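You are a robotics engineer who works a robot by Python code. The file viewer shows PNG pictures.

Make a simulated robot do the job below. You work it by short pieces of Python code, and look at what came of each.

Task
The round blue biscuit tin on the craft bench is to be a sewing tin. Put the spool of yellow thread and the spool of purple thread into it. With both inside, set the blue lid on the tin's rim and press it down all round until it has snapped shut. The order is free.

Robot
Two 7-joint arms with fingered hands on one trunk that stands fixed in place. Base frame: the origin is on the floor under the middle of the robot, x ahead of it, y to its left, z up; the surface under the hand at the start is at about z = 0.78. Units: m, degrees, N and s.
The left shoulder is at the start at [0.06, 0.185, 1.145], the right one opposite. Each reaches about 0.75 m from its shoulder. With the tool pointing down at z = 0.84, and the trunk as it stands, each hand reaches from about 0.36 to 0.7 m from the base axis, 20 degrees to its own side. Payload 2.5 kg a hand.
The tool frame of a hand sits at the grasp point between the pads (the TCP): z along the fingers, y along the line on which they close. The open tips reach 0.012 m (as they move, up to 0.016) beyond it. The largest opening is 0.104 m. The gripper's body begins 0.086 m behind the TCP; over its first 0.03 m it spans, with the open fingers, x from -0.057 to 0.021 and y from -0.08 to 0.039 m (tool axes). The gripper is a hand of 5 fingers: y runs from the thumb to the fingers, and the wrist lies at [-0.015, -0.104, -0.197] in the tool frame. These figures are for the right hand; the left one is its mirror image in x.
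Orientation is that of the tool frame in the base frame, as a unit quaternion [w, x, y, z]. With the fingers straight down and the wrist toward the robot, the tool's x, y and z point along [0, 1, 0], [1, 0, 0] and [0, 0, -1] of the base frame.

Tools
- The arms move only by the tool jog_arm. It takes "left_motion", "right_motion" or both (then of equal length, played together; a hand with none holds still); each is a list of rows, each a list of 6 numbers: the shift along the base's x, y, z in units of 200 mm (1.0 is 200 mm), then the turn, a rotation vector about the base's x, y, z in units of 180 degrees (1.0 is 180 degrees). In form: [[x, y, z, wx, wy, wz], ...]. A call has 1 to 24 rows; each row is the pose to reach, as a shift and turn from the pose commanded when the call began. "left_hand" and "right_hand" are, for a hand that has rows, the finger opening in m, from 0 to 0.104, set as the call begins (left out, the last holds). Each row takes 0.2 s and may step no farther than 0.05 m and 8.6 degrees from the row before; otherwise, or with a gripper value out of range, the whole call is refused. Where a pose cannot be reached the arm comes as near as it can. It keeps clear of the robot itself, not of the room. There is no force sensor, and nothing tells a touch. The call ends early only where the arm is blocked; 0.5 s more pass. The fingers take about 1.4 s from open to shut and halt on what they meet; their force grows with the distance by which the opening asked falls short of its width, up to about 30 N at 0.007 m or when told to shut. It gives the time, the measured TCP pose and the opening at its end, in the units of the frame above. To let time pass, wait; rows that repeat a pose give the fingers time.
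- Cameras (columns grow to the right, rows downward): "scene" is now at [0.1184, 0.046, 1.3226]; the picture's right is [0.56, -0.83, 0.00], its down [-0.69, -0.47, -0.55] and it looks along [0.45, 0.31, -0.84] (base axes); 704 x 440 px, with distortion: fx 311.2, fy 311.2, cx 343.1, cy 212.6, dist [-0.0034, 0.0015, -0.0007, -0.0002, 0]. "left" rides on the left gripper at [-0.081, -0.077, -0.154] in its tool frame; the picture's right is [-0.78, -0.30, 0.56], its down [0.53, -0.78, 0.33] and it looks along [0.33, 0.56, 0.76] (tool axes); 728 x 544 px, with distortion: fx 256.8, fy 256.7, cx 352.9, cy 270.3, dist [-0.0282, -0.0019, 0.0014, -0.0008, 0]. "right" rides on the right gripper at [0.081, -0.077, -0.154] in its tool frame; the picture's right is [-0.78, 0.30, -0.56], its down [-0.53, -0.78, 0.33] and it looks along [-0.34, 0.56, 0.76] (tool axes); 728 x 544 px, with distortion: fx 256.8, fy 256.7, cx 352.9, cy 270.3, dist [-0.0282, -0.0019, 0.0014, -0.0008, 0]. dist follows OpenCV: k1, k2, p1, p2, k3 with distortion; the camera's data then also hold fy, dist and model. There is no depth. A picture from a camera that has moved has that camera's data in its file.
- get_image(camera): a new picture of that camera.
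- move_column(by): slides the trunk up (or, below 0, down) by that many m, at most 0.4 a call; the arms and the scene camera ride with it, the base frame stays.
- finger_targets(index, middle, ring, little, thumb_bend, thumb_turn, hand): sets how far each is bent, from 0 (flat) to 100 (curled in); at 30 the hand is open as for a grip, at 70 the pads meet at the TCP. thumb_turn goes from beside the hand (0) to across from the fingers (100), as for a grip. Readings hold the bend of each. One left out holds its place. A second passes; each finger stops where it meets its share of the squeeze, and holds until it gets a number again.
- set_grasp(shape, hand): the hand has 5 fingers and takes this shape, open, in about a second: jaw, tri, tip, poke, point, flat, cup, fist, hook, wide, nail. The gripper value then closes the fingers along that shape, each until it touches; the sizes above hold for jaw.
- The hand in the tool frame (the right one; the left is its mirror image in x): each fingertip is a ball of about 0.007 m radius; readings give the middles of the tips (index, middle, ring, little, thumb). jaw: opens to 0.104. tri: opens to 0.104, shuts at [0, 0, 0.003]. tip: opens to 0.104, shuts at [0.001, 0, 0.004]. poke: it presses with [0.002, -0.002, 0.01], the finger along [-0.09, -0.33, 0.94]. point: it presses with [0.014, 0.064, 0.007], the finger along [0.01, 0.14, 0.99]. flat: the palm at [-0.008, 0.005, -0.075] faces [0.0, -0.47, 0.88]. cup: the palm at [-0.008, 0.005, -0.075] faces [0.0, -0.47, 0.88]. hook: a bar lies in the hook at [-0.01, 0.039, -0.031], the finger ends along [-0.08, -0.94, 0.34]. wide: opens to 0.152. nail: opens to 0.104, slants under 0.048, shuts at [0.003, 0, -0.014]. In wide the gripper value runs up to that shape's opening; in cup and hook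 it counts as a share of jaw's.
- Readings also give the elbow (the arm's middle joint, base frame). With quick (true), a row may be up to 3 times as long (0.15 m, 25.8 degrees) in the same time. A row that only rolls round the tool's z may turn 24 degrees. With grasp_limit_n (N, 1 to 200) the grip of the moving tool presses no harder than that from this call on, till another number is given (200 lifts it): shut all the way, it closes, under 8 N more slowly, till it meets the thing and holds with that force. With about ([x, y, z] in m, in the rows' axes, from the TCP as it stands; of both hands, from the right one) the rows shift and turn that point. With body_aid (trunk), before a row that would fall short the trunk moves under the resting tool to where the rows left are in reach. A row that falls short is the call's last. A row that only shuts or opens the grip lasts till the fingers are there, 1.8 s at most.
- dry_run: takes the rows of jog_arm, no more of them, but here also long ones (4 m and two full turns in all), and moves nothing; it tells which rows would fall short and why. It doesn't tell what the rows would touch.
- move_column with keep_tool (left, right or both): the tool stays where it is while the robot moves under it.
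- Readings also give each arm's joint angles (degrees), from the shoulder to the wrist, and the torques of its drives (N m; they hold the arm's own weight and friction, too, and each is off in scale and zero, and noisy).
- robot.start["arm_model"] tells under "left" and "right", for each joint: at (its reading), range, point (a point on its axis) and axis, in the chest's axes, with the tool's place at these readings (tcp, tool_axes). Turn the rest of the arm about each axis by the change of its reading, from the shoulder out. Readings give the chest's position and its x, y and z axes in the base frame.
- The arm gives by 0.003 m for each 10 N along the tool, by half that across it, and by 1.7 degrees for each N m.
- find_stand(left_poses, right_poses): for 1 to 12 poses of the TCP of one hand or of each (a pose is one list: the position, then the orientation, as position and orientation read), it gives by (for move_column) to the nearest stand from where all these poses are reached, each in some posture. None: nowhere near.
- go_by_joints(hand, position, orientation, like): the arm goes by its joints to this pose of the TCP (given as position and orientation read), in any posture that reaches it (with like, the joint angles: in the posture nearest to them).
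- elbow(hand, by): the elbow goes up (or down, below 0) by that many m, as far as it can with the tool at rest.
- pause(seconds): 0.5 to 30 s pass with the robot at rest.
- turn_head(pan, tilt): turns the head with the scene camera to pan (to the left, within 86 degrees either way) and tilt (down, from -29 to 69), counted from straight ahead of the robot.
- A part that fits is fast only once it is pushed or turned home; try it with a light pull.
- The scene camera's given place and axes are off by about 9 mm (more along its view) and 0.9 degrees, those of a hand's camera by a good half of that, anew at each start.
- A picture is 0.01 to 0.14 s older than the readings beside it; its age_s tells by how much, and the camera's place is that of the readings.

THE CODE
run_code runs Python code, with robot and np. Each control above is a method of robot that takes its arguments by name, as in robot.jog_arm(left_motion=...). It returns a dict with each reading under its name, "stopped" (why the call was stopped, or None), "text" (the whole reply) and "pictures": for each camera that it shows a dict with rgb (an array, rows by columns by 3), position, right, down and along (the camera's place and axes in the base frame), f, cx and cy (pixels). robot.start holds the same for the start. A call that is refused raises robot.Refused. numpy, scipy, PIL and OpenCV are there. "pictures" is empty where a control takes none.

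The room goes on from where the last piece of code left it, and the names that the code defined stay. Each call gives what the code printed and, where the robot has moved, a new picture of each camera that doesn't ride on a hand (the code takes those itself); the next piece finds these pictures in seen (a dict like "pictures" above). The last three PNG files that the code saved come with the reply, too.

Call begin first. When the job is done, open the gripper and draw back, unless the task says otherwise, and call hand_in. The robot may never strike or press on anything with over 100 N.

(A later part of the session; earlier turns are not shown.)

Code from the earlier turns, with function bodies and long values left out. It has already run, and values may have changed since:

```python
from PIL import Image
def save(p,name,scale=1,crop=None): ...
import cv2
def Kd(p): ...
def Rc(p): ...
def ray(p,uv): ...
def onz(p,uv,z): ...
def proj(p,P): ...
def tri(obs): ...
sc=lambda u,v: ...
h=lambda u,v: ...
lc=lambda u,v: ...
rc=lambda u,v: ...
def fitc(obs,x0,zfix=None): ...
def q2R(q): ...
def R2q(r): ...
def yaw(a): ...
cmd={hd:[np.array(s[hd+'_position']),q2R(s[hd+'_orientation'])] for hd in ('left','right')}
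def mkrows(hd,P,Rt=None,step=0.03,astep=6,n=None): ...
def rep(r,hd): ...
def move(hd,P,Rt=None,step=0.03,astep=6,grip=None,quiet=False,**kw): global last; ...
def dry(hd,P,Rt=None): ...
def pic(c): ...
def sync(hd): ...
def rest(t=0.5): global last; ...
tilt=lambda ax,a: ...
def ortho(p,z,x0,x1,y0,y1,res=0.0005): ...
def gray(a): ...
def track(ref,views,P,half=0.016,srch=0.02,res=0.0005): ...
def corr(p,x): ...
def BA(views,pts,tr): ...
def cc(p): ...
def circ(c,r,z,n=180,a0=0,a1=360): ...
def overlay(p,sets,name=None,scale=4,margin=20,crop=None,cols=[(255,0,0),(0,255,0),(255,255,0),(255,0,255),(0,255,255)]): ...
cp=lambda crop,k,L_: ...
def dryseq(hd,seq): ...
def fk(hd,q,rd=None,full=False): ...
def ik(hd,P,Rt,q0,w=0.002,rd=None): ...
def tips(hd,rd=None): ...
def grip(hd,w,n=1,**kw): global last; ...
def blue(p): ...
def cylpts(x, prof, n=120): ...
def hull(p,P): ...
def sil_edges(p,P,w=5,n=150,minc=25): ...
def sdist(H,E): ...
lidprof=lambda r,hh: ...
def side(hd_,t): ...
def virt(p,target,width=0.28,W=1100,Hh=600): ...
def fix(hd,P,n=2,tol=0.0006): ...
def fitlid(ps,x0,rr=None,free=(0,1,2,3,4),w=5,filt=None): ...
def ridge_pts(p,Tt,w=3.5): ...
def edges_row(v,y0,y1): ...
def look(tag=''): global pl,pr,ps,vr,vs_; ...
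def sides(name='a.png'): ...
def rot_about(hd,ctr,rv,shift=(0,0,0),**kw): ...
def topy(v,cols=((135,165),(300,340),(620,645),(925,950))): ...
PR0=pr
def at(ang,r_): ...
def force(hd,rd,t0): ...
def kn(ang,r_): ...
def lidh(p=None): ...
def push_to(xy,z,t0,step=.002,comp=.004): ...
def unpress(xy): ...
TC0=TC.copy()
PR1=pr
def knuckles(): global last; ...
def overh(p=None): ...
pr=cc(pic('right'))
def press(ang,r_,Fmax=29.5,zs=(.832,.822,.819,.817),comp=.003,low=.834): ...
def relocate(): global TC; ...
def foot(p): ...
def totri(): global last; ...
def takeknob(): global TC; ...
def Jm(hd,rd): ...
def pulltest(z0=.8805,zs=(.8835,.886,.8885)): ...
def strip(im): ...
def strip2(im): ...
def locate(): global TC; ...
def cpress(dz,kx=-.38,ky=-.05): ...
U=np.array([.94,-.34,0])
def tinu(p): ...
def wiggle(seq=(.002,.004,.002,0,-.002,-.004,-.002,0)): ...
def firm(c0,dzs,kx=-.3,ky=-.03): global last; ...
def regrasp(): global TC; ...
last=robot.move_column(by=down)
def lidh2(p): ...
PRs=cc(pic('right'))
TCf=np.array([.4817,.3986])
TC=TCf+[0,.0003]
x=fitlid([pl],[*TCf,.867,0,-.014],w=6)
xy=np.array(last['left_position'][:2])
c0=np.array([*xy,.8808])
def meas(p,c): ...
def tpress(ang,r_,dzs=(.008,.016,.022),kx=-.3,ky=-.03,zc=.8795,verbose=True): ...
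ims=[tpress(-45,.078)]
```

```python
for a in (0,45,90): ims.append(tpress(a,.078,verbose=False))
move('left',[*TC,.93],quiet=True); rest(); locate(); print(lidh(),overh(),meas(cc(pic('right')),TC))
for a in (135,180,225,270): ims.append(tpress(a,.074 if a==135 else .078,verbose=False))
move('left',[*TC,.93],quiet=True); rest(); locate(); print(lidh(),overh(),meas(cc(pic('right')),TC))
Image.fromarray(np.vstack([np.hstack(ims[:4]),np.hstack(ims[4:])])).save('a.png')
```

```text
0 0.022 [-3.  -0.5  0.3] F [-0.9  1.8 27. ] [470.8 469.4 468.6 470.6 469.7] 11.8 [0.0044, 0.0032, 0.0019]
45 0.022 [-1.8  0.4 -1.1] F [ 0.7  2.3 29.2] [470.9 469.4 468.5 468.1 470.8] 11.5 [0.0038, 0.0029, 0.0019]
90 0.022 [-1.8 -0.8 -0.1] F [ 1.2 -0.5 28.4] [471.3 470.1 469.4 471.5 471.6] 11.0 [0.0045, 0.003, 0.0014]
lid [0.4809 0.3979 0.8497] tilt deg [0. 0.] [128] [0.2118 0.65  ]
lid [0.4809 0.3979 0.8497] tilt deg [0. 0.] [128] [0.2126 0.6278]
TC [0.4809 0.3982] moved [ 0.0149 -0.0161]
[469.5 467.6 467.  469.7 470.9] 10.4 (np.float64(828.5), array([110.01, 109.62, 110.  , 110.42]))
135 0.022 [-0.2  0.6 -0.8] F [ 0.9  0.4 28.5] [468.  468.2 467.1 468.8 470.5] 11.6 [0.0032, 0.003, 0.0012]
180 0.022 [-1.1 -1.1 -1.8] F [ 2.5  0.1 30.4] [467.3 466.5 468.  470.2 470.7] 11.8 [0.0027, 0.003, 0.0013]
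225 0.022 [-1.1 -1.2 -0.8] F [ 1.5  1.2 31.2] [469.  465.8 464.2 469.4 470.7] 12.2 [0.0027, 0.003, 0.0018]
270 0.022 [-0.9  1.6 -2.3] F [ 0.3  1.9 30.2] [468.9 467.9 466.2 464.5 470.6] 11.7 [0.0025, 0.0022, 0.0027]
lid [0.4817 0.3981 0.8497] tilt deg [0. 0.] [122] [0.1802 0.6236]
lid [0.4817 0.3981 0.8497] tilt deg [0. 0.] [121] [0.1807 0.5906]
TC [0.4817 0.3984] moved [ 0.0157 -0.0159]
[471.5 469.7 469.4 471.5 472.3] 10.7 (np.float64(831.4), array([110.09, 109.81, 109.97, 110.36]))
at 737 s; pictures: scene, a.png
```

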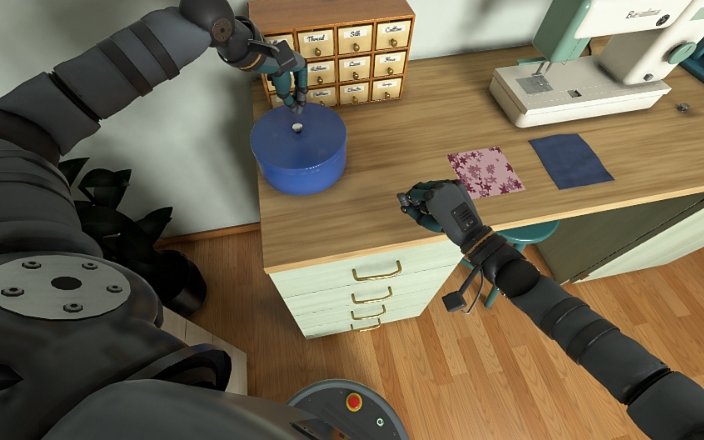

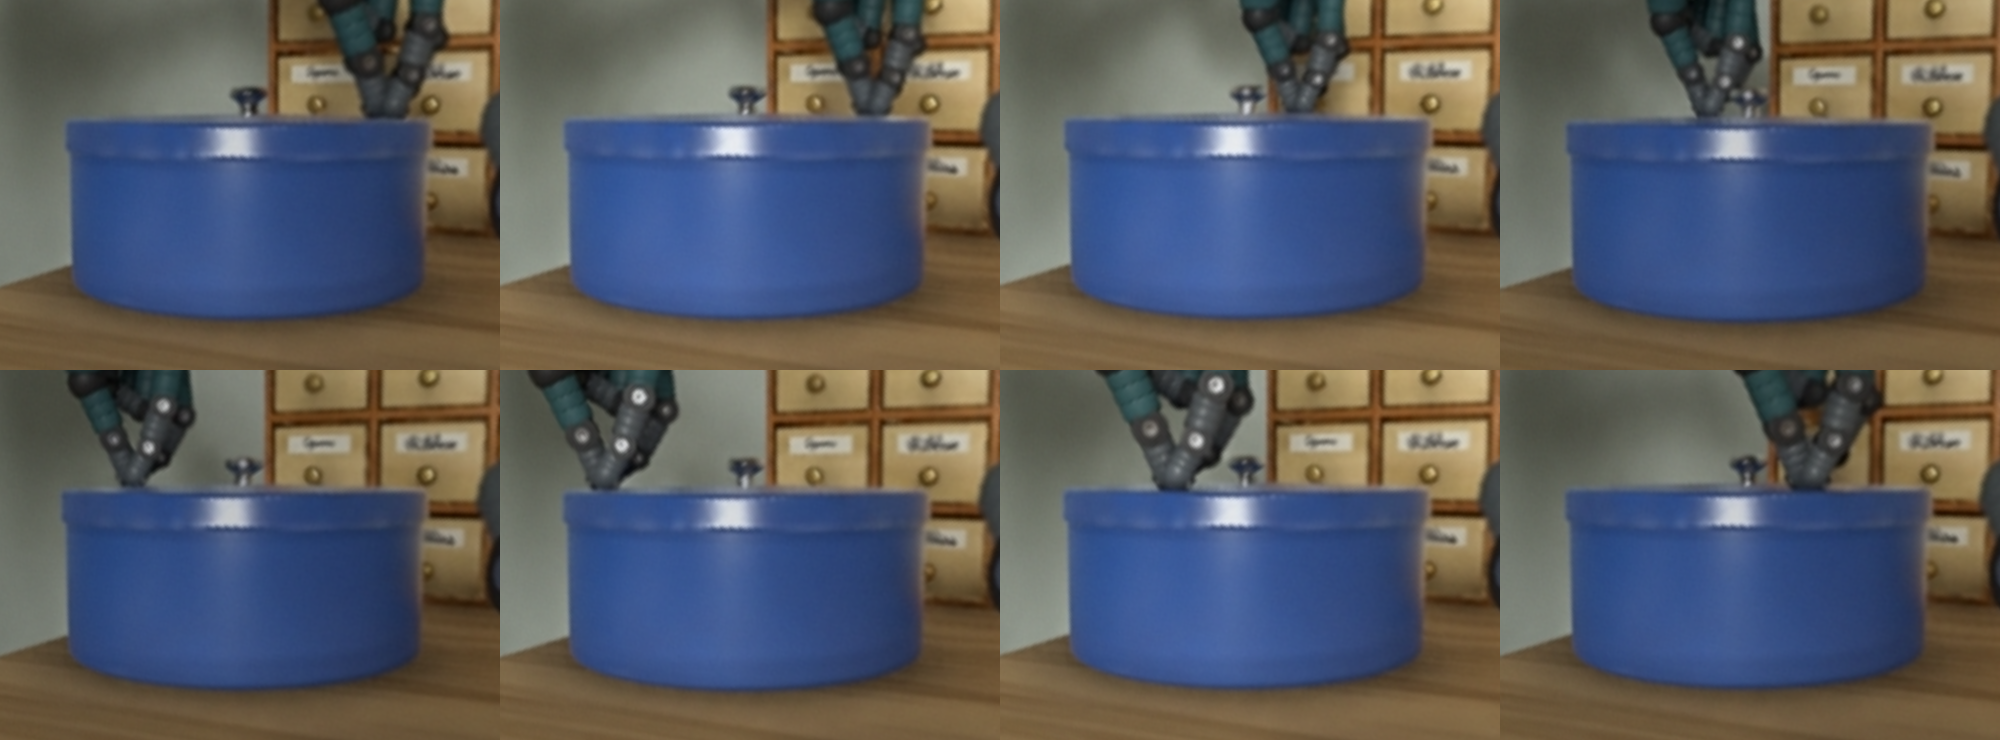

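```python
grip('left',0.04); rest(1.0); takeknob(); print(lidh(),overh())
wiggle((.002,.004,.002,0,-.002,-.004,-.006,-.003,0))
```

```text
left t 738.4 pos [0.4805, 0.3968, 0.9307] err mm [-0.4 -1.4  0.7] deg [-0.1  0.2  0.2] gap 0.0397 stop None
lid [0.4816 0.3981 0.8497] tilt deg [0. 0.] [115] [0.1943 0.5445]
lid [0.4816 0.3981 0.8497] tilt deg [0. 0.] [113] [0.1919 0.519 ]
left t 741.4 pos [0.4832, 0.3999, 0.8819] err mm [-0.7  1.   0.7] deg [-0.2  0.2  0.2] gap 0.0395 stop None
left t 744.7 pos [0.4828, 0.4002, 0.8818] err mm [-1.1  1.3  0.6] deg [-0.1  0.2  0.2] gap 0.0115 stop None
left t 746.7 pos [0.483, 0.4006, 0.8816] err mm [-0.9  1.7  0.4] deg [-0.1  0.2  0.2] gap 0.0103 stop None
[473.9 473.  473.5 473.3 473.4] 8.4
  d 0.002 overhang 8.4 tin edge 123.4 h [472.5 469.5 466.9 467.9 469.7]
  d 0.004 overhang 7.9 tin edge 130.7 h [471.2 468.7 466.7 467.1 469.4]
  d 0.002 overhang 13.7 tin edge 130.7 h [472.4 469.4 466.2 467.9 469.2]
  d 0 overhang 14.5 tin edge 122.2 h [474.6 470.6 468.7 468.1 468.7]
  d -0.002 overhang 14.3 tin edge 117.6 h [473.2 469.8 467.1 467.7 468.5]
  d -0.004 overhang 14.2 tin edge 105.8 h [472.1 469.1 467.5 467.5 468.5]
  d -0.006 overhang 11.7 tin edge 99.5 h [469.4 466.4 466.1 465.9 468.8]
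  d -0.003 overhang 8.8 tin edge 100.2 h [472.  466.8 465.  465.3 470.7]
  d 0 overhang 9.0 tin edge 118.8 h [472.4 466.7 463.5 463.3 471. ]
at 760 s; pictures: scene
```

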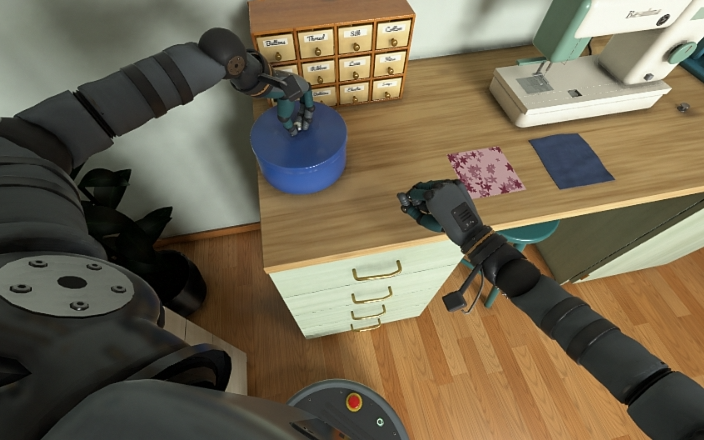

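```python
p_=np.array(last['left_position']); grip('left',0.04); rest(1.0)
move('left',[*TC,.93],yaw(0),step=.012,quiet=True); rest(); locate()
for i in range(2): rest(); p=cc(pic('right')); print(lidh(p),overh(p),meas(p,TC),p['position'])
save(virt(p,[*TC,.83],.26,1100,800),'a.png')
```

```text
left t 761.2 pos [0.4836, 0.3995, 0.8823] err mm [-0.3  0.6  1.1] deg [-0.1  0.1  0.2] gap 0.0414 stop None
lid [0.4819 0.3994 0.8497] tilt deg [0. 0.] [119] [0.2398 0.7459]
lid [0.482  0.3995 0.8497] tilt deg [0. 0.] [117] [0.2189 0.6696]
TC [0.482  0.3998] moved [ 0.016  -0.0145]
[467.6 465.8 464.9 467.7 467.7] 9.0 (np.float64(830.5), array([109.25, 108.95, 109.15, 109.28])) [0.3386 0.0116 0.8747]
[467.9 465.7 465.  467.5 467.6] 8.7 (np.float64(830.3), array([109.34, 108.96, 109.25, 109.33])) [0.3386 0.0116 0.8747]
at 765 s; pictures: scene, a.png
```

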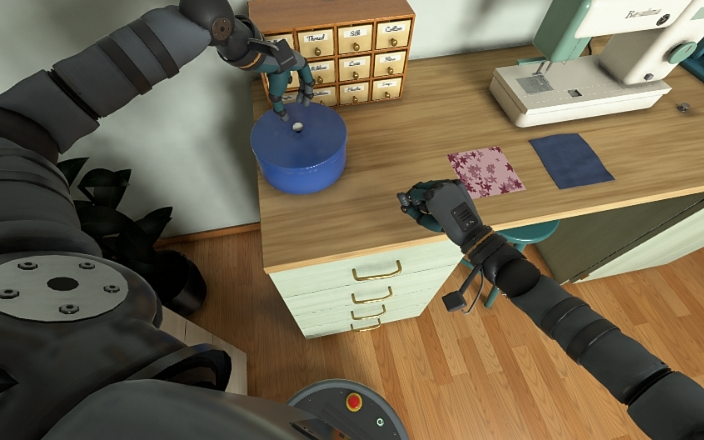

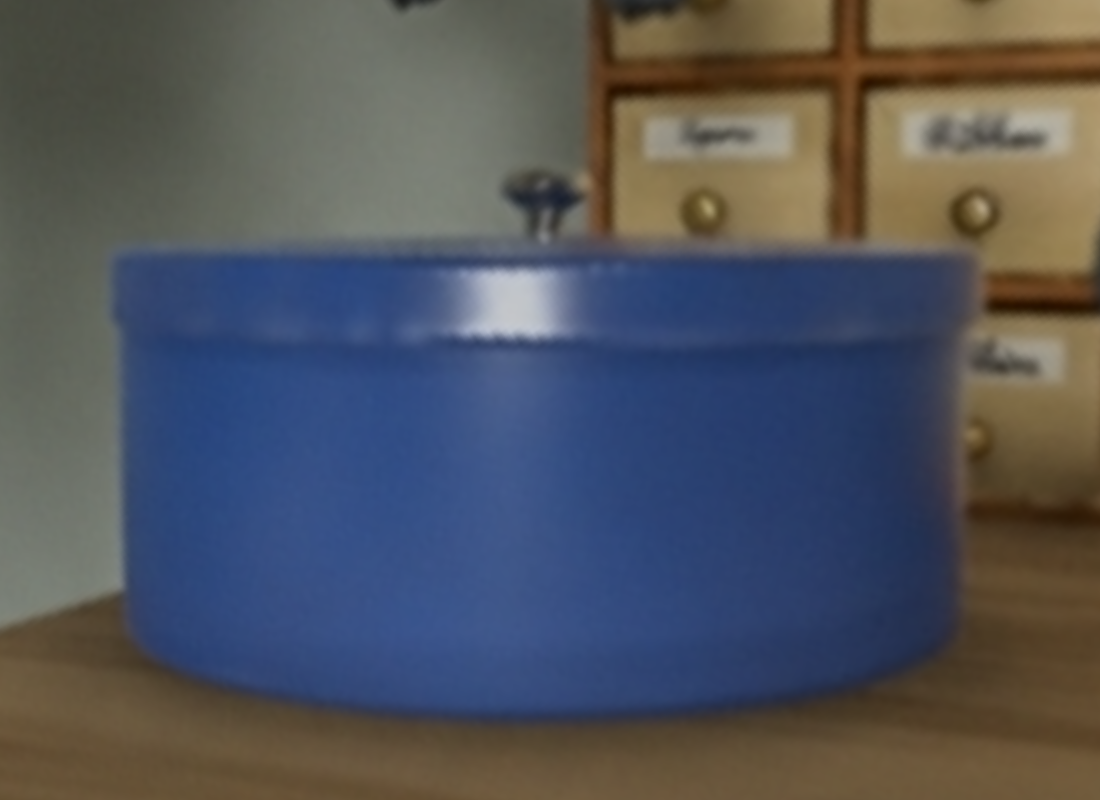

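```python
def state(n=1):
    p=cc(pic('right')); m=meas(p,TC); return f'height {m[1]} mean {m[1].mean():.2f} overhang {overh(p)} foot {foot(p)}'
def liftoff():
    global x,TCf,TC
    takeknob(); 
    move('left',cmd['left'][0]+[0,0,.008],step=.002,quiet=True); rest()
    move('left',cmd['left'][0]+[0,0,.032],step=.003,quiet=True); rest()
    pl=cc(pic('left')); x=fitlid([pl],[*TC,.889,0,0],w=10); x=fitlid([pl],x,w=4)
def tinlat(p):
    v=virt(p,[*TC,.83],.26,1100,800); A=v['rgb'].astype(float); BL=A[...,2]-(A[...,0]+A[...,1])/2; b=BL[540:590].mean(0)
    def cross(b,k0,dirn,lo,hi):
        mid=(lo+hi)/2; k=k0
        while b[k]>mid: k+=dirn
        return k-dirn*(mid-b[k])/(b[k-dirn]-b[k])
    l=cross(b,170,-1,b[60:80].mean(),b[150:170].mean()); r_=cross(b,900,1,b[985:1005].mean(),b[890:910].mean()); return (l+r_)/2,r_-l
TCf=TC-[.0003,.0001]; print(tinlat(cc(pic('right'))))
liftoff(); print(tinlat(cc(pic('right'))),TC,TCf)
for z in (.875,.869):
    tl=np.degrees(x[3:5]); rot_about('left',x[:3],[.7*(.2-tl[0]),.7*(-.6-tl[1]),0],[TCf[0]-x[0],TCf[1]-x[1],z-x[2]],step=.005,astep=1,quiet=True); rest()
    pl=cc(pic('left')); x=fitlid([pl],[*TCf,z,0,-.01],w=6)
look(); sides(); print(edges_row(vr,165,190),edges_row(vr,265,290))
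```

```text
(np.float64(540.9311621437566), np.float64(830.447339578033))
lid [0.4821 0.3995 0.8497] tilt deg [0. 0.] [119] [0.2377 0.6853]
lid [0.4821 0.3996 0.8497] tilt deg [0. 0.] [116] [0.2264 0.557 ]
left t 767.1 pos [0.4825, 0.4027, 0.88] err mm [-1.9  2.3 -1.2] deg [-0.1  0.1  0.2] gap 0.0414 stop None
left t 769.3 pos [0.4823, 0.4027, 0.8799] err mm [-2.1  2.3 -1.3] deg [-0.1  0.2  0.2] gap 0.0147 stop None
left t 771.3 pos [0.4823, 0.4027, 0.8801] err mm [-2.1  2.3 -1.1] deg [-0.2  0.2  0.1] gap 0.013 stop None
lid [0.481  0.3999 0.8899] tilt deg [ 1.7707 -0.1705] [106] [0.0963 0.3001]
lid [0.481  0.3999 0.8899] tilt deg [ 1.7736 -0.1673] [106] [0.0969 0.3026]
(np.float64(539.0092517309281), np.float64(830.803474560122)) [0.4829 0.3999] [0.4817 0.3997]
lid [0.4811 0.3995 0.8756] tilt deg [-0.2948 -0.3506] [97] [0.0888 0.3052]
lid [0.4837 0.3976 0.8681] tilt deg [-0.3065 -0.4467] [105] [0.1219 0.405 ]
([np.int64(113), np.int64(974)], np.float64(543.5), np.int64(861)) ([np.int64(120), np.int64(965)], np.float64(542.5), np.int64(845))
at 779 s; pictures: scene, b.png, c.png, a.png
```

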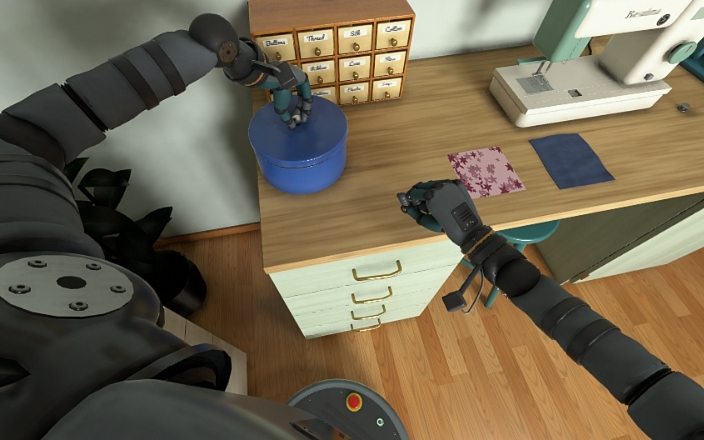

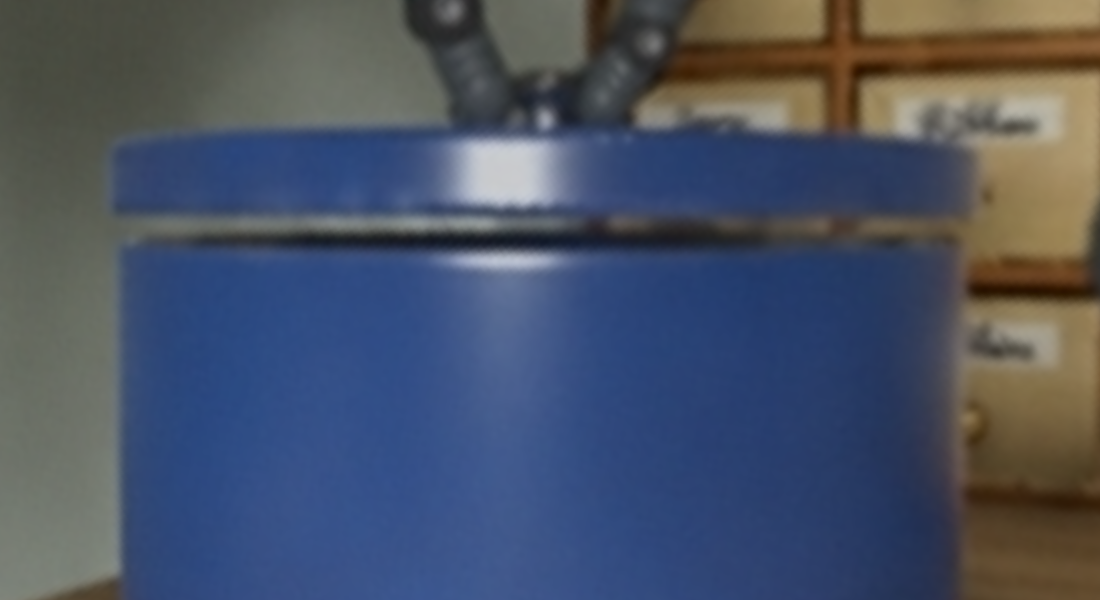

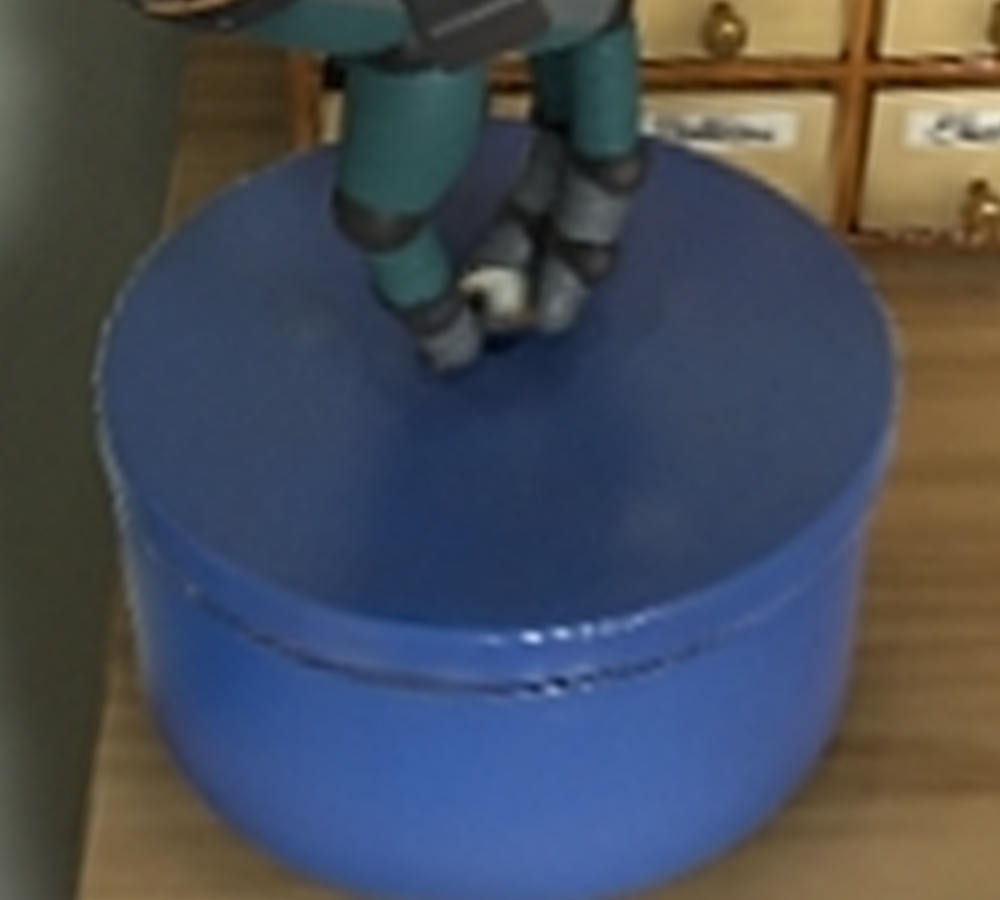

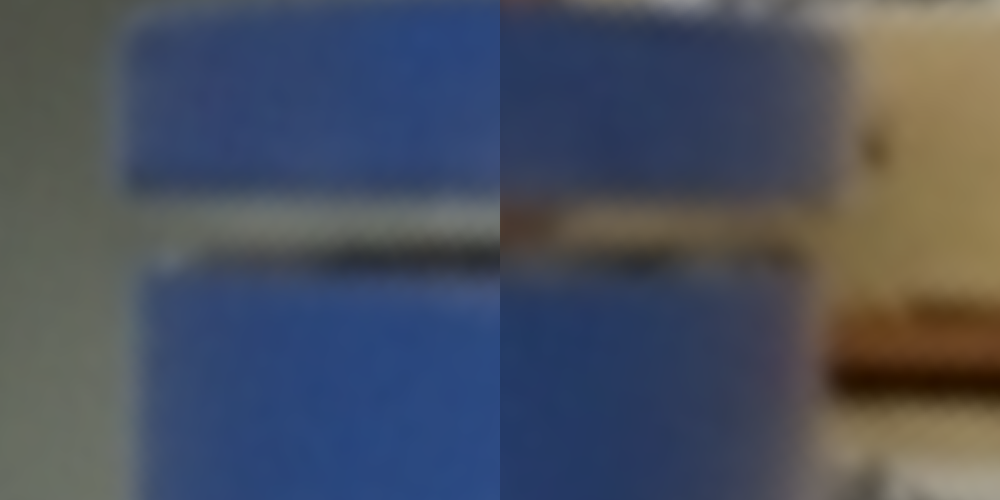

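```python
move('left',cmd['left'][0]+[-.0005,.001,0],quiet=True); rest(); t0=np.array(last['left_joint torques'])
def rec(tag=''):
    rest(); p=cc(pic('right')); F=force('left',last,t0)
    print(tag,'cmdz',round(cmd['left'][0][2],4),'z',last['left_position'][2],'F',F,'h',lidh2(p)-465,'oh',overh(p),'foot',foot(p)); return F
for dz in (.007,.005,.003,.0015,.0015,.001,.001,.001,.001,.002,.003):
    move('left',cmd['left'][0]+[0,0,-dz],step=.002,quiet=True); F=rec()
    if F[2]>11: break
print(state())
```

```text
cmdz 0.8928 z 0.894 F [-0.3  0.2  0.2] h [73.  76.8 78.  74.1 69.8] oh 2.0 foot [688.3 719.8 689.6]
 cmdz 0.8878 z 0.8893 F [ 0.9 -0.1 -0.5] h [49.4 52.3 53.1 50.5 47.4] oh 6.3 foot [688.8 720.  689.9]
 cmdz 0.8848 z 0.8868 F [-0.9  0.6 -0.4] h [32.8 34.5 35.4 32.1 30. ] oh 8.2 foot [688.5 720.  690. ]
 cmdz 0.8833 z 0.8849 F [-2.1  0.7  0.4] h [25.3 26.8 28.9 29.2 28.8] oh 8.6 foot [688.5 720.  690. ]
 cmdz 0.8818 z 0.8838 F [-1.8  0.9  0.9] h [16.8 18.4 21.9 21.8 23.8] oh 8.6 foot [687.  719.5 690.1]
 cmdz 0.8808 z 0.8825 F [ 1.3  0.  -0.5] h [ 8.2  9.4 12.6 14.1 18.9] oh 9.4 foot [687.  719.5 690.4]
 cmdz 0.8798 z 0.8806 F [-3.  -0.2  1.7] h [ 8.   7.4  8.6  6.5 10.9] oh 10.1 foot [686.9 719.3 689.7]
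 cmdz 0.8788 z 0.8806 F [-2.3 -0.2  1.3] h [ 8.2  7.8  8.6  5.6 11.2] oh 9.9 foot [686.6 719.2 689.8]
 cmdz 0.8778 z 0.8803 F [-4.7  0.2  3.2] h [6.5 6.1 6.3 4.8 8.7] oh 11.4 foot [686.7 718.9 689.9]
 cmdz 0.8758 z 0.8801 F [-4.4 -0.9  7.8] h [5.8 5.1 5.  4.2 7.3] oh 11.8 foot [686.4 719.1 690.3]
 cmdz 0.8728 z 0.8799 F [-7.5 -0.8 11.7] h [4.9 4.8 4.4 4.7 8.7] oh 11.9 foot [687.2 719.9 691. ]
height [109.12 109.13 110.44 110.86] mean 109.89 overhang 12.0 foot [687.  720.  691.1]
at 793 s; pictures: scene
```

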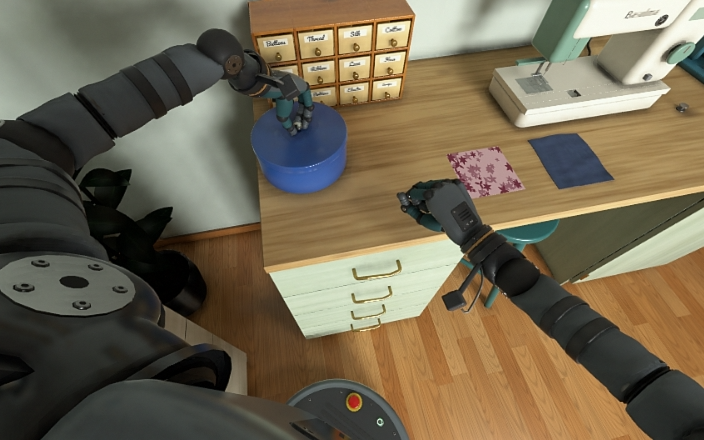

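```python
c0=np.array([*last['left_position'][:2],.8805])
try:
    for dz in (.012,.017,.022):
        move('left',c0+[-.3*dz,-.03*dz,-dz],step=.007,quiet=True); rec('press')
    rest(1.0)
    move('left',c0+[-.002,0,-.008],step=.03,quiet=True); rec('ease')
except RuntimeError: print('stopped')
for dz in (.004,.002,.001,0):
    move('left',c0+[0,0,-dz],step=.002,quiet=True); rec('ease')
print(state())
```

```text
press cmdz 0.8685 z 0.8809 F [ 1.7  0.  14.3] h [4.8 4.5 4.5 4.8 8.1] oh 11.8 foot [686.7 719.9 691.4]
press cmdz 0.8635 z 0.8818 F [-1.4 -1.3 21.9] h [4.1 3.5 3.  2.3 7.1] oh 11.9 foot [687.8 720.4 691.3]
press cmdz 0.8585 z 0.8818 F [-1.1 -0.8 27.9] h [4.  3.3 2.3 2.5 7.1] oh 11.5 foot [687.8 720.6 691.2]
ease cmdz 0.8725 z 0.88 F [ 0.6 -0.8  8.6] h [7.1 6.5 4.6 2.9 4.5] oh 12.0 foot [680.6 711.8 680.7]
ease cmdz 0.8765 z 0.88 F [-1.9 -1.5  5.5] h [7.6 6.1 5.1 2.  4.8] oh 12.6 foot [680.6 712.  681. ]
ease cmdz 0.8785 z 0.8813 F [-3.3 -1.4  3.4] h [5.8 4.6 3.9 1.  3.5] oh 12.3 foot [678.9 710.3 679.9]
ease cmdz 0.8795 z 0.8813 F [ 1.  -2.3  0.3] h [5.9 4.1 3.7 0.9 3. ] oh 11.9 foot [678.5 709.9 679.6]
ease cmdz 0.8805 z 0.8814 F [ 2.8 -0.6 -2.7] h [5.6 4.6 4.2 2.1 3.4] oh 11.8 foot [678.  709.7 679.4]
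height [109.96 109.72 110.   110.38] mean 110.02 overhang 12.1 foot [678.2 709.7 679.2]
at 802 s; pictures: scene
```

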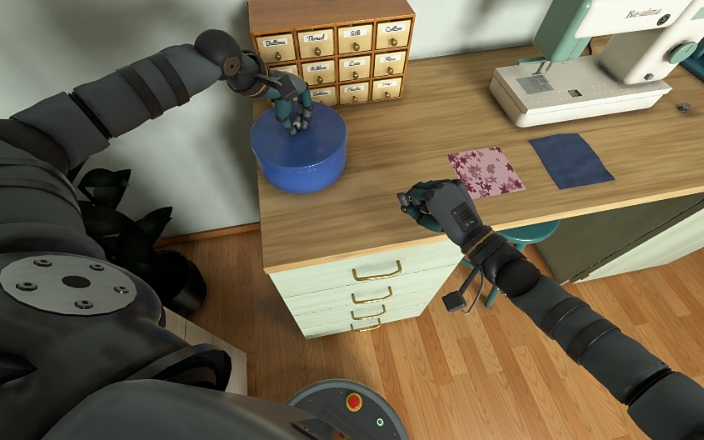

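```python
t0=np.array(last['left_joint torques']); ims=[virt(cc(pic('right')),[*TC,.83],.28,900,640)['rgb']]
def bg(p):
    v=virt(p,[*TC,.83],.26,1100,800)['rgb']; return gray(v)
B0=bg(cc(pic('right')))[20:180,830:1080]
def bgshift(p):
    m=cv2.matchTemplate(bg(p)[0:200,810:1100],B0,cv2.TM_CCOEFF_NORMED); _,mx,_,(a,b)=cv2.minMaxLoc(m); return a-20,b-20
for i in range(9):
    move('left',cmd['left'][0]+[0,0,.0008],quiet=True); F=rec('pull'); p=cc(pic('right')); m=meas(p,TC)[1]; print('       ',m,bgshift(p))
    if m.mean()>112.5: break
ims.append(virt(p,[*TC,.83],.28,900,640)['rgb']); Image.fromarray(np.hstack(ims)).save('a.png')
```

```text
pull cmdz 0.8813 z 0.8824 F [-4.6  0.5  3.4] h [16.9 10.1  5.7 -1.6  3.9] oh 11.0 foot [676.5 710.  680.9]
        [112.42 110.79 109.69 110.65] (5, 0)
pull cmdz 0.8821 z 0.8829 F [-1.5  0.6  1.6] h [19.8 15.4 10.6  3.7  5.9] oh 12.1 foot [677.3 710.2 680.9]
        [113.08 111.88 110.64 110.98] (5, 0)
pull cmdz 0.8829 z 0.884 F [-4.3 -0.3  3.2] h [25.1 20.4 17.3  9.6 10.4] oh 9.9 foot [676.3 709.9 680.5]
        [114.15 113.11 111.62 111.87] (5, 0)
at 805 s; pictures: scene, a.png
```

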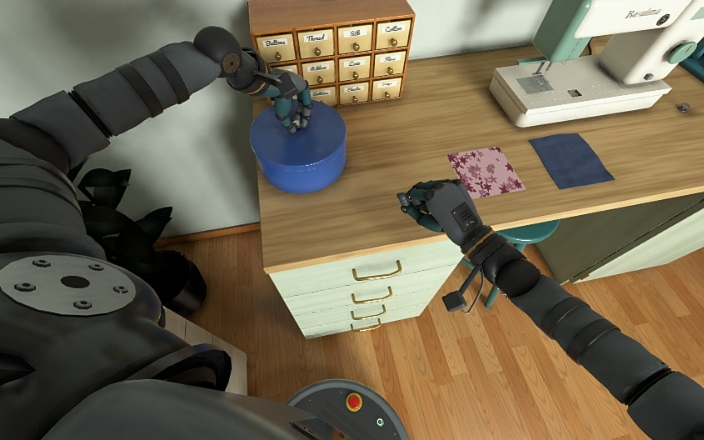

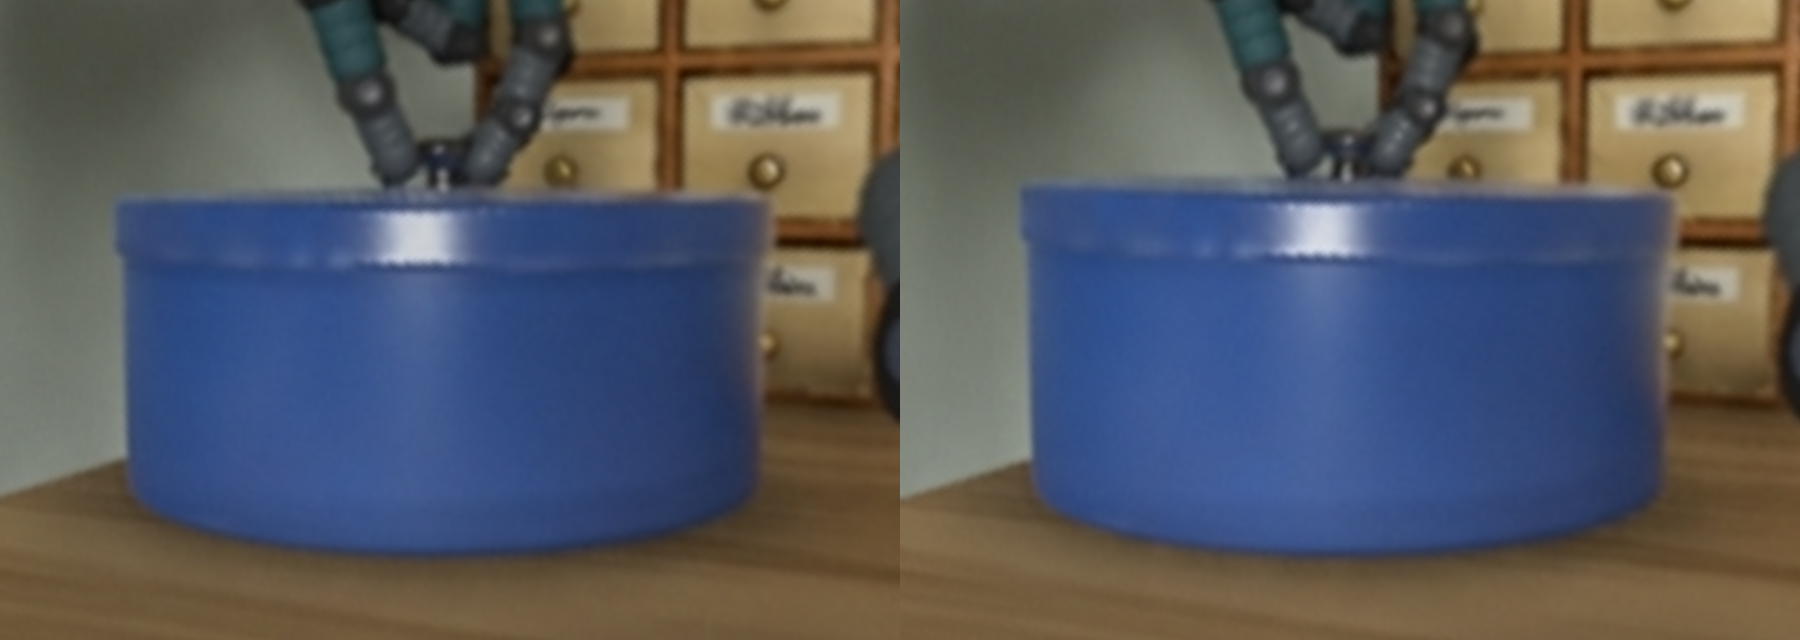

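```python
for dz in (.001,.001,.001,.001,.002,.002):
    move('left',cmd['left'][0]+[0,0,-dz],quiet=True); F=rec(); print('      ',meas(cc(pic('right')),TC)[1])
```

```text
cmdz 0.8819 z 0.8836 F [-2.1  0.9  2.3] h [18.5 14.4  9.8  1.8  3.5] oh 11.9 foot [676.8 710.  680.9]
       [112.83 111.84 110.31 110.46]
 cmdz 0.8809 z 0.8837 F [-2.7  0.7  2.5] h [19.3 14.7 10.4  2.9  4.6] oh 11.6 foot [676.4 709.8 680.6]
       [112.99 111.9  110.38 110.73]
 cmdz 0.8799 z 0.882 F [-1.3  0.5  2.8] h [13.1 10.   7.7 -0.7  0.7] oh 12.5 foot [676.4 709.8 680.5]
       [111.76 111.07 109.78 109.73]
 cmdz 0.8789 z 0.8792 F [-0.3  0.7  3.8] h [ 3.7  2.1  0.9 -2.4 -0.1] oh 10.6 foot [676.7 710.1 680.9]
       [109.5  109.12 109.36 109.43]
 cmdz 0.8769 z 0.8789 F [-3.2  0.8  7.5] h [ 1.2  0.2 -0.9 -3.4  0.9] oh 10.8 foot [676.4 709.8 680.5]
       [108.97 108.71 109.12 109.73]
 cmdz 0.8749 z 0.8803 F [-4.4  0.5 12.4] h [ 1.4  0.7 -0.6 -2.2  0.5] oh 10.8 foot [676.5 709.8 680.6]
       [109.   108.88 109.27 109.74]
at 812 s; pictures: scene
```

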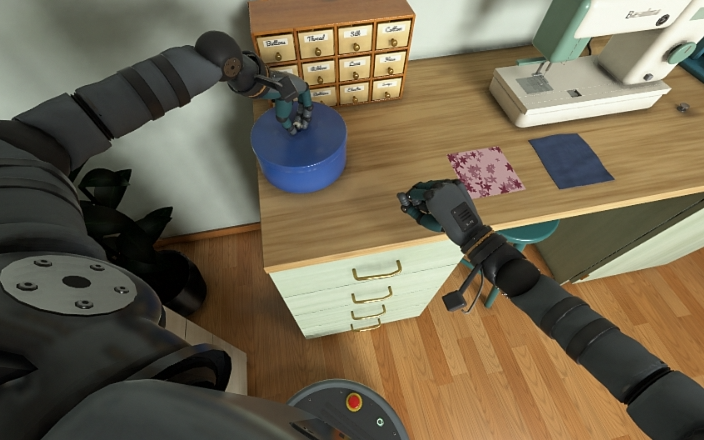

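```python
def reset_on():
    global x,TCf,TC,t0
    move('left',cmd['left'][0]*[1,1,0]+[0,0,.880],step=.003,quiet=True); p_=np.array(last['left_position'])
    grip('left',0.04); rest(1.0); move('left',[*p_[:2],.93],yaw(0),step=.012,quiet=True); rest(); locate()
    TCf=TC-[0,.0003]+U[:2]*(overh()-11)*.00022
    liftoff()
    for z in (.878,.872,.870):
        tl=np.degrees(x[3:5]); rot_about('left',x[:3],[.6*(.2-tl[0]),.6*(-.6-tl[1]),0],[.8*(TCf[0]-x[0]),.8*(TCf[1]-x[1]),z-x[2]],step=.005,astep=1,quiet=True); rest()
        pl=cc(pic('left')); x=fitlid([pl],[*TCf,z,0,-.01],w=6)
    look(); sides(); print(TCf,edges_row(vr,155,180),edges_row(vr,265,290))
reset_on()
```

```text
left t 813.8 pos [0.4842, 0.4045, 0.8806] err mm [-0.1  2.   0.6] deg [0.1 0.2 0. ] gap 0.0442 stop None
lid [0.4849 0.4012 0.8497] tilt deg [0. 0.] [111] [0.1921 0.5599]
lid [0.4849 0.4012 0.8497] tilt deg [0. 0.] [110] [0.1892 0.5516]
TC [0.4849 0.4015] moved [ 0.0189 -0.0128]
lid [0.4849 0.4012 0.8497] tilt deg [0. 0.] [110] [0.2043 0.6164]
lid [0.4849 0.4012 0.8497] tilt deg [0. 0.] [110] [0.2047 0.598 ]
left t 819.3 pos [0.4864, 0.4021, 0.8831] err mm [-0.8  0.1  1.9] deg [ 0.1  0.2 -0. ] gap 0.0394 stop None
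left t 821.7 pos [0.4855, 0.4015, 0.8827] err mm [-1.7 -0.5  1.5] deg [ 0.1  0.4 -0.1] gap 0.0126 stop None
left t 823.7 pos [0.4858, 0.4014, 0.8823] err mm [-1.4 -0.6  1.1] deg [ 0.1  0.4 -0.1] gap 0.0135 stop None
lid [0.4851 0.4037 0.8904] tilt deg [  3.1487 -16.3492] [66] [0.3922 0.9139]
lid [0.4847 0.4026 0.8897] tilt deg [  4.5816 -16.7914] [65] [0.3644 0.8839]
lid [0.4897 0.4042 0.8767] tilt deg [-0.8872  1.4949] [118] [0.1433 0.3516]
lid [0.4842 0.401  0.8724] tilt deg [-0.0639  0.4751] [115] [0.1812 0.3478]
lid [0.4852 0.4016 0.8692] tilt deg [-0.189  -0.1623] [116] [0.1673 0.3318]
[0.4845 0.4014] ([np.int64(113), np.int64(967)], np.float64(540.0), np.int64(854)) ([np.int64(134), np.int64(972)], np.float64(553.0), np.int64(838))
at 834 s; pictures: scene, b.png, c.png, a.png
```

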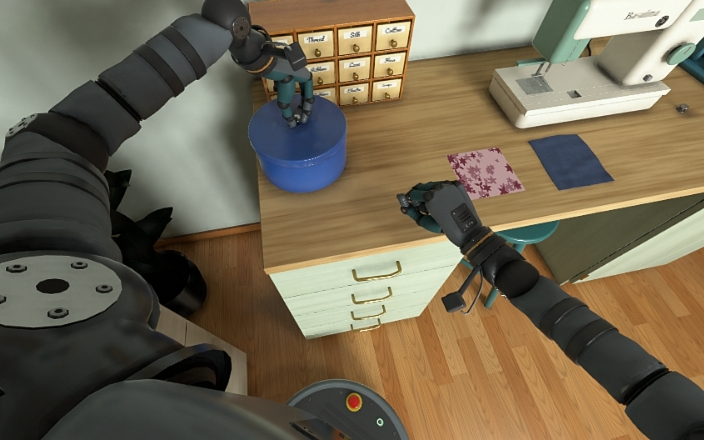

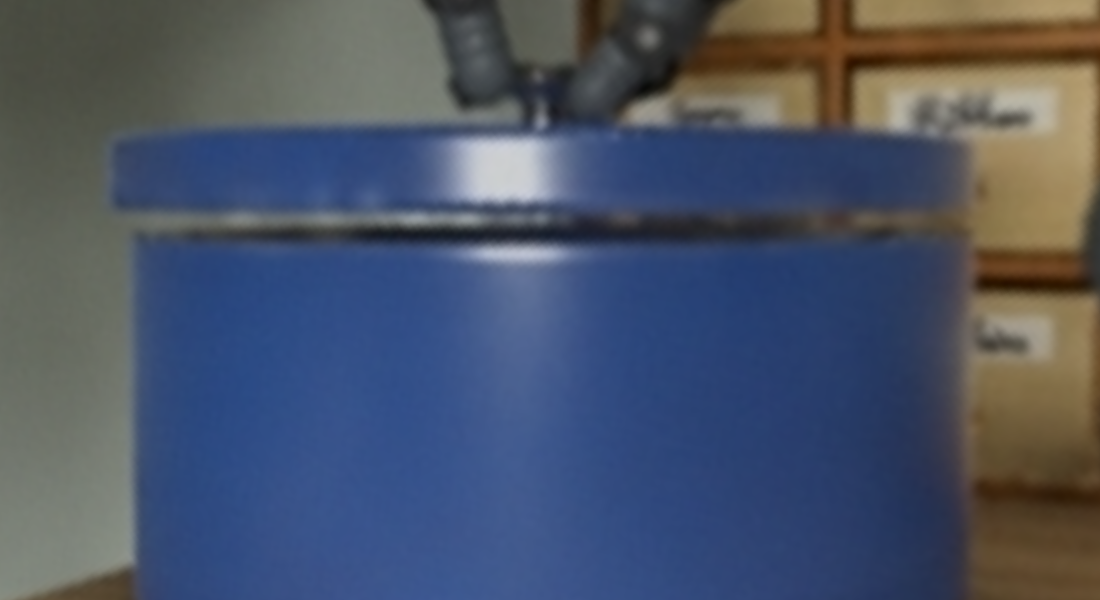

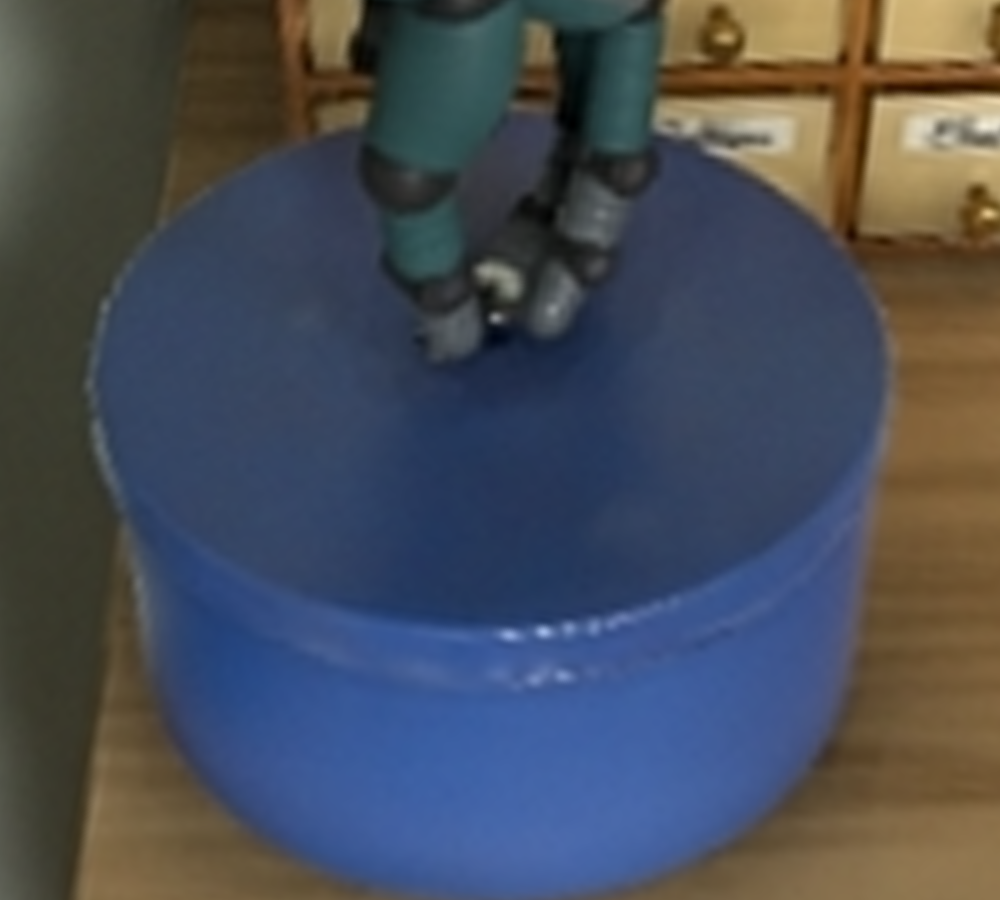

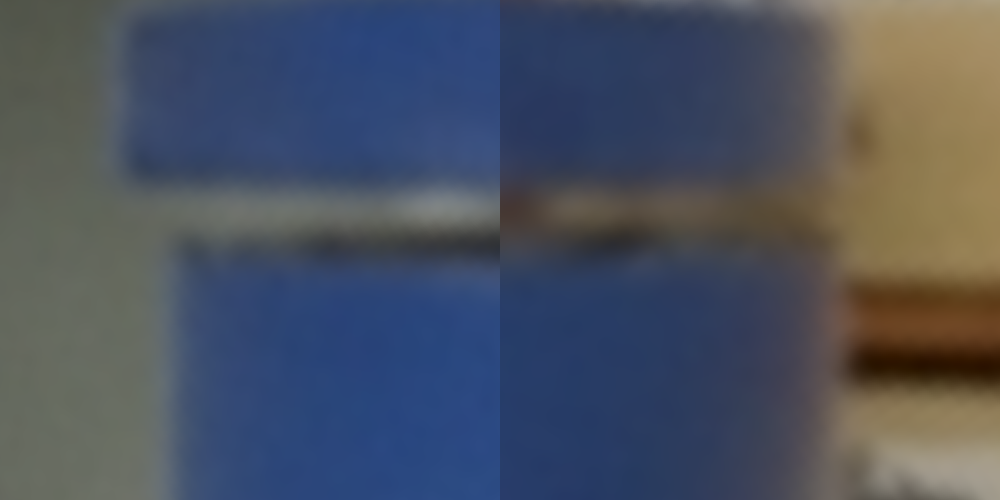

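```python
print(tinlat(cc(pic('right'))), last['left_fingertips'])
move('left',cmd['left'][0]+[.0034,.0012,0],step=.002,quiet=True); rest(); pl=cc(pic('left')); x=fitlid([pl],x+[.003,.001,0,0,0],w=6)
TC=x[:2].copy(); look(); sides(); print(edges_row(vr,155,180),edges_row(vr,265,290),tinlat(pr))
```

```text
(np.float64(550.1113374485597), np.float64(824.7326748971193)) [[-0.0084, 0.0117, 0.0036], [0.0073, 0.0125, 0.0029], [0.025, -0.0055, -0.0657], [0.0367, -0.0065, -0.0696], [0.0001, -0.0146, 0.0029]]
lid [0.4885 0.4012 0.8703] tilt deg [-3.0766 -0.3219] [116] [0.176  0.3043]
([np.int64(119), np.int64(973)], np.float64(546.0), np.int64(854)) ([np.int64(121), np.int64(961)], np.float64(541.0), np.int64(840)) (np.float64(538.8792802421319), np.float64(826.3940910308877))
at 835 s; pictures: scene, b.png, c.png, a.png
```

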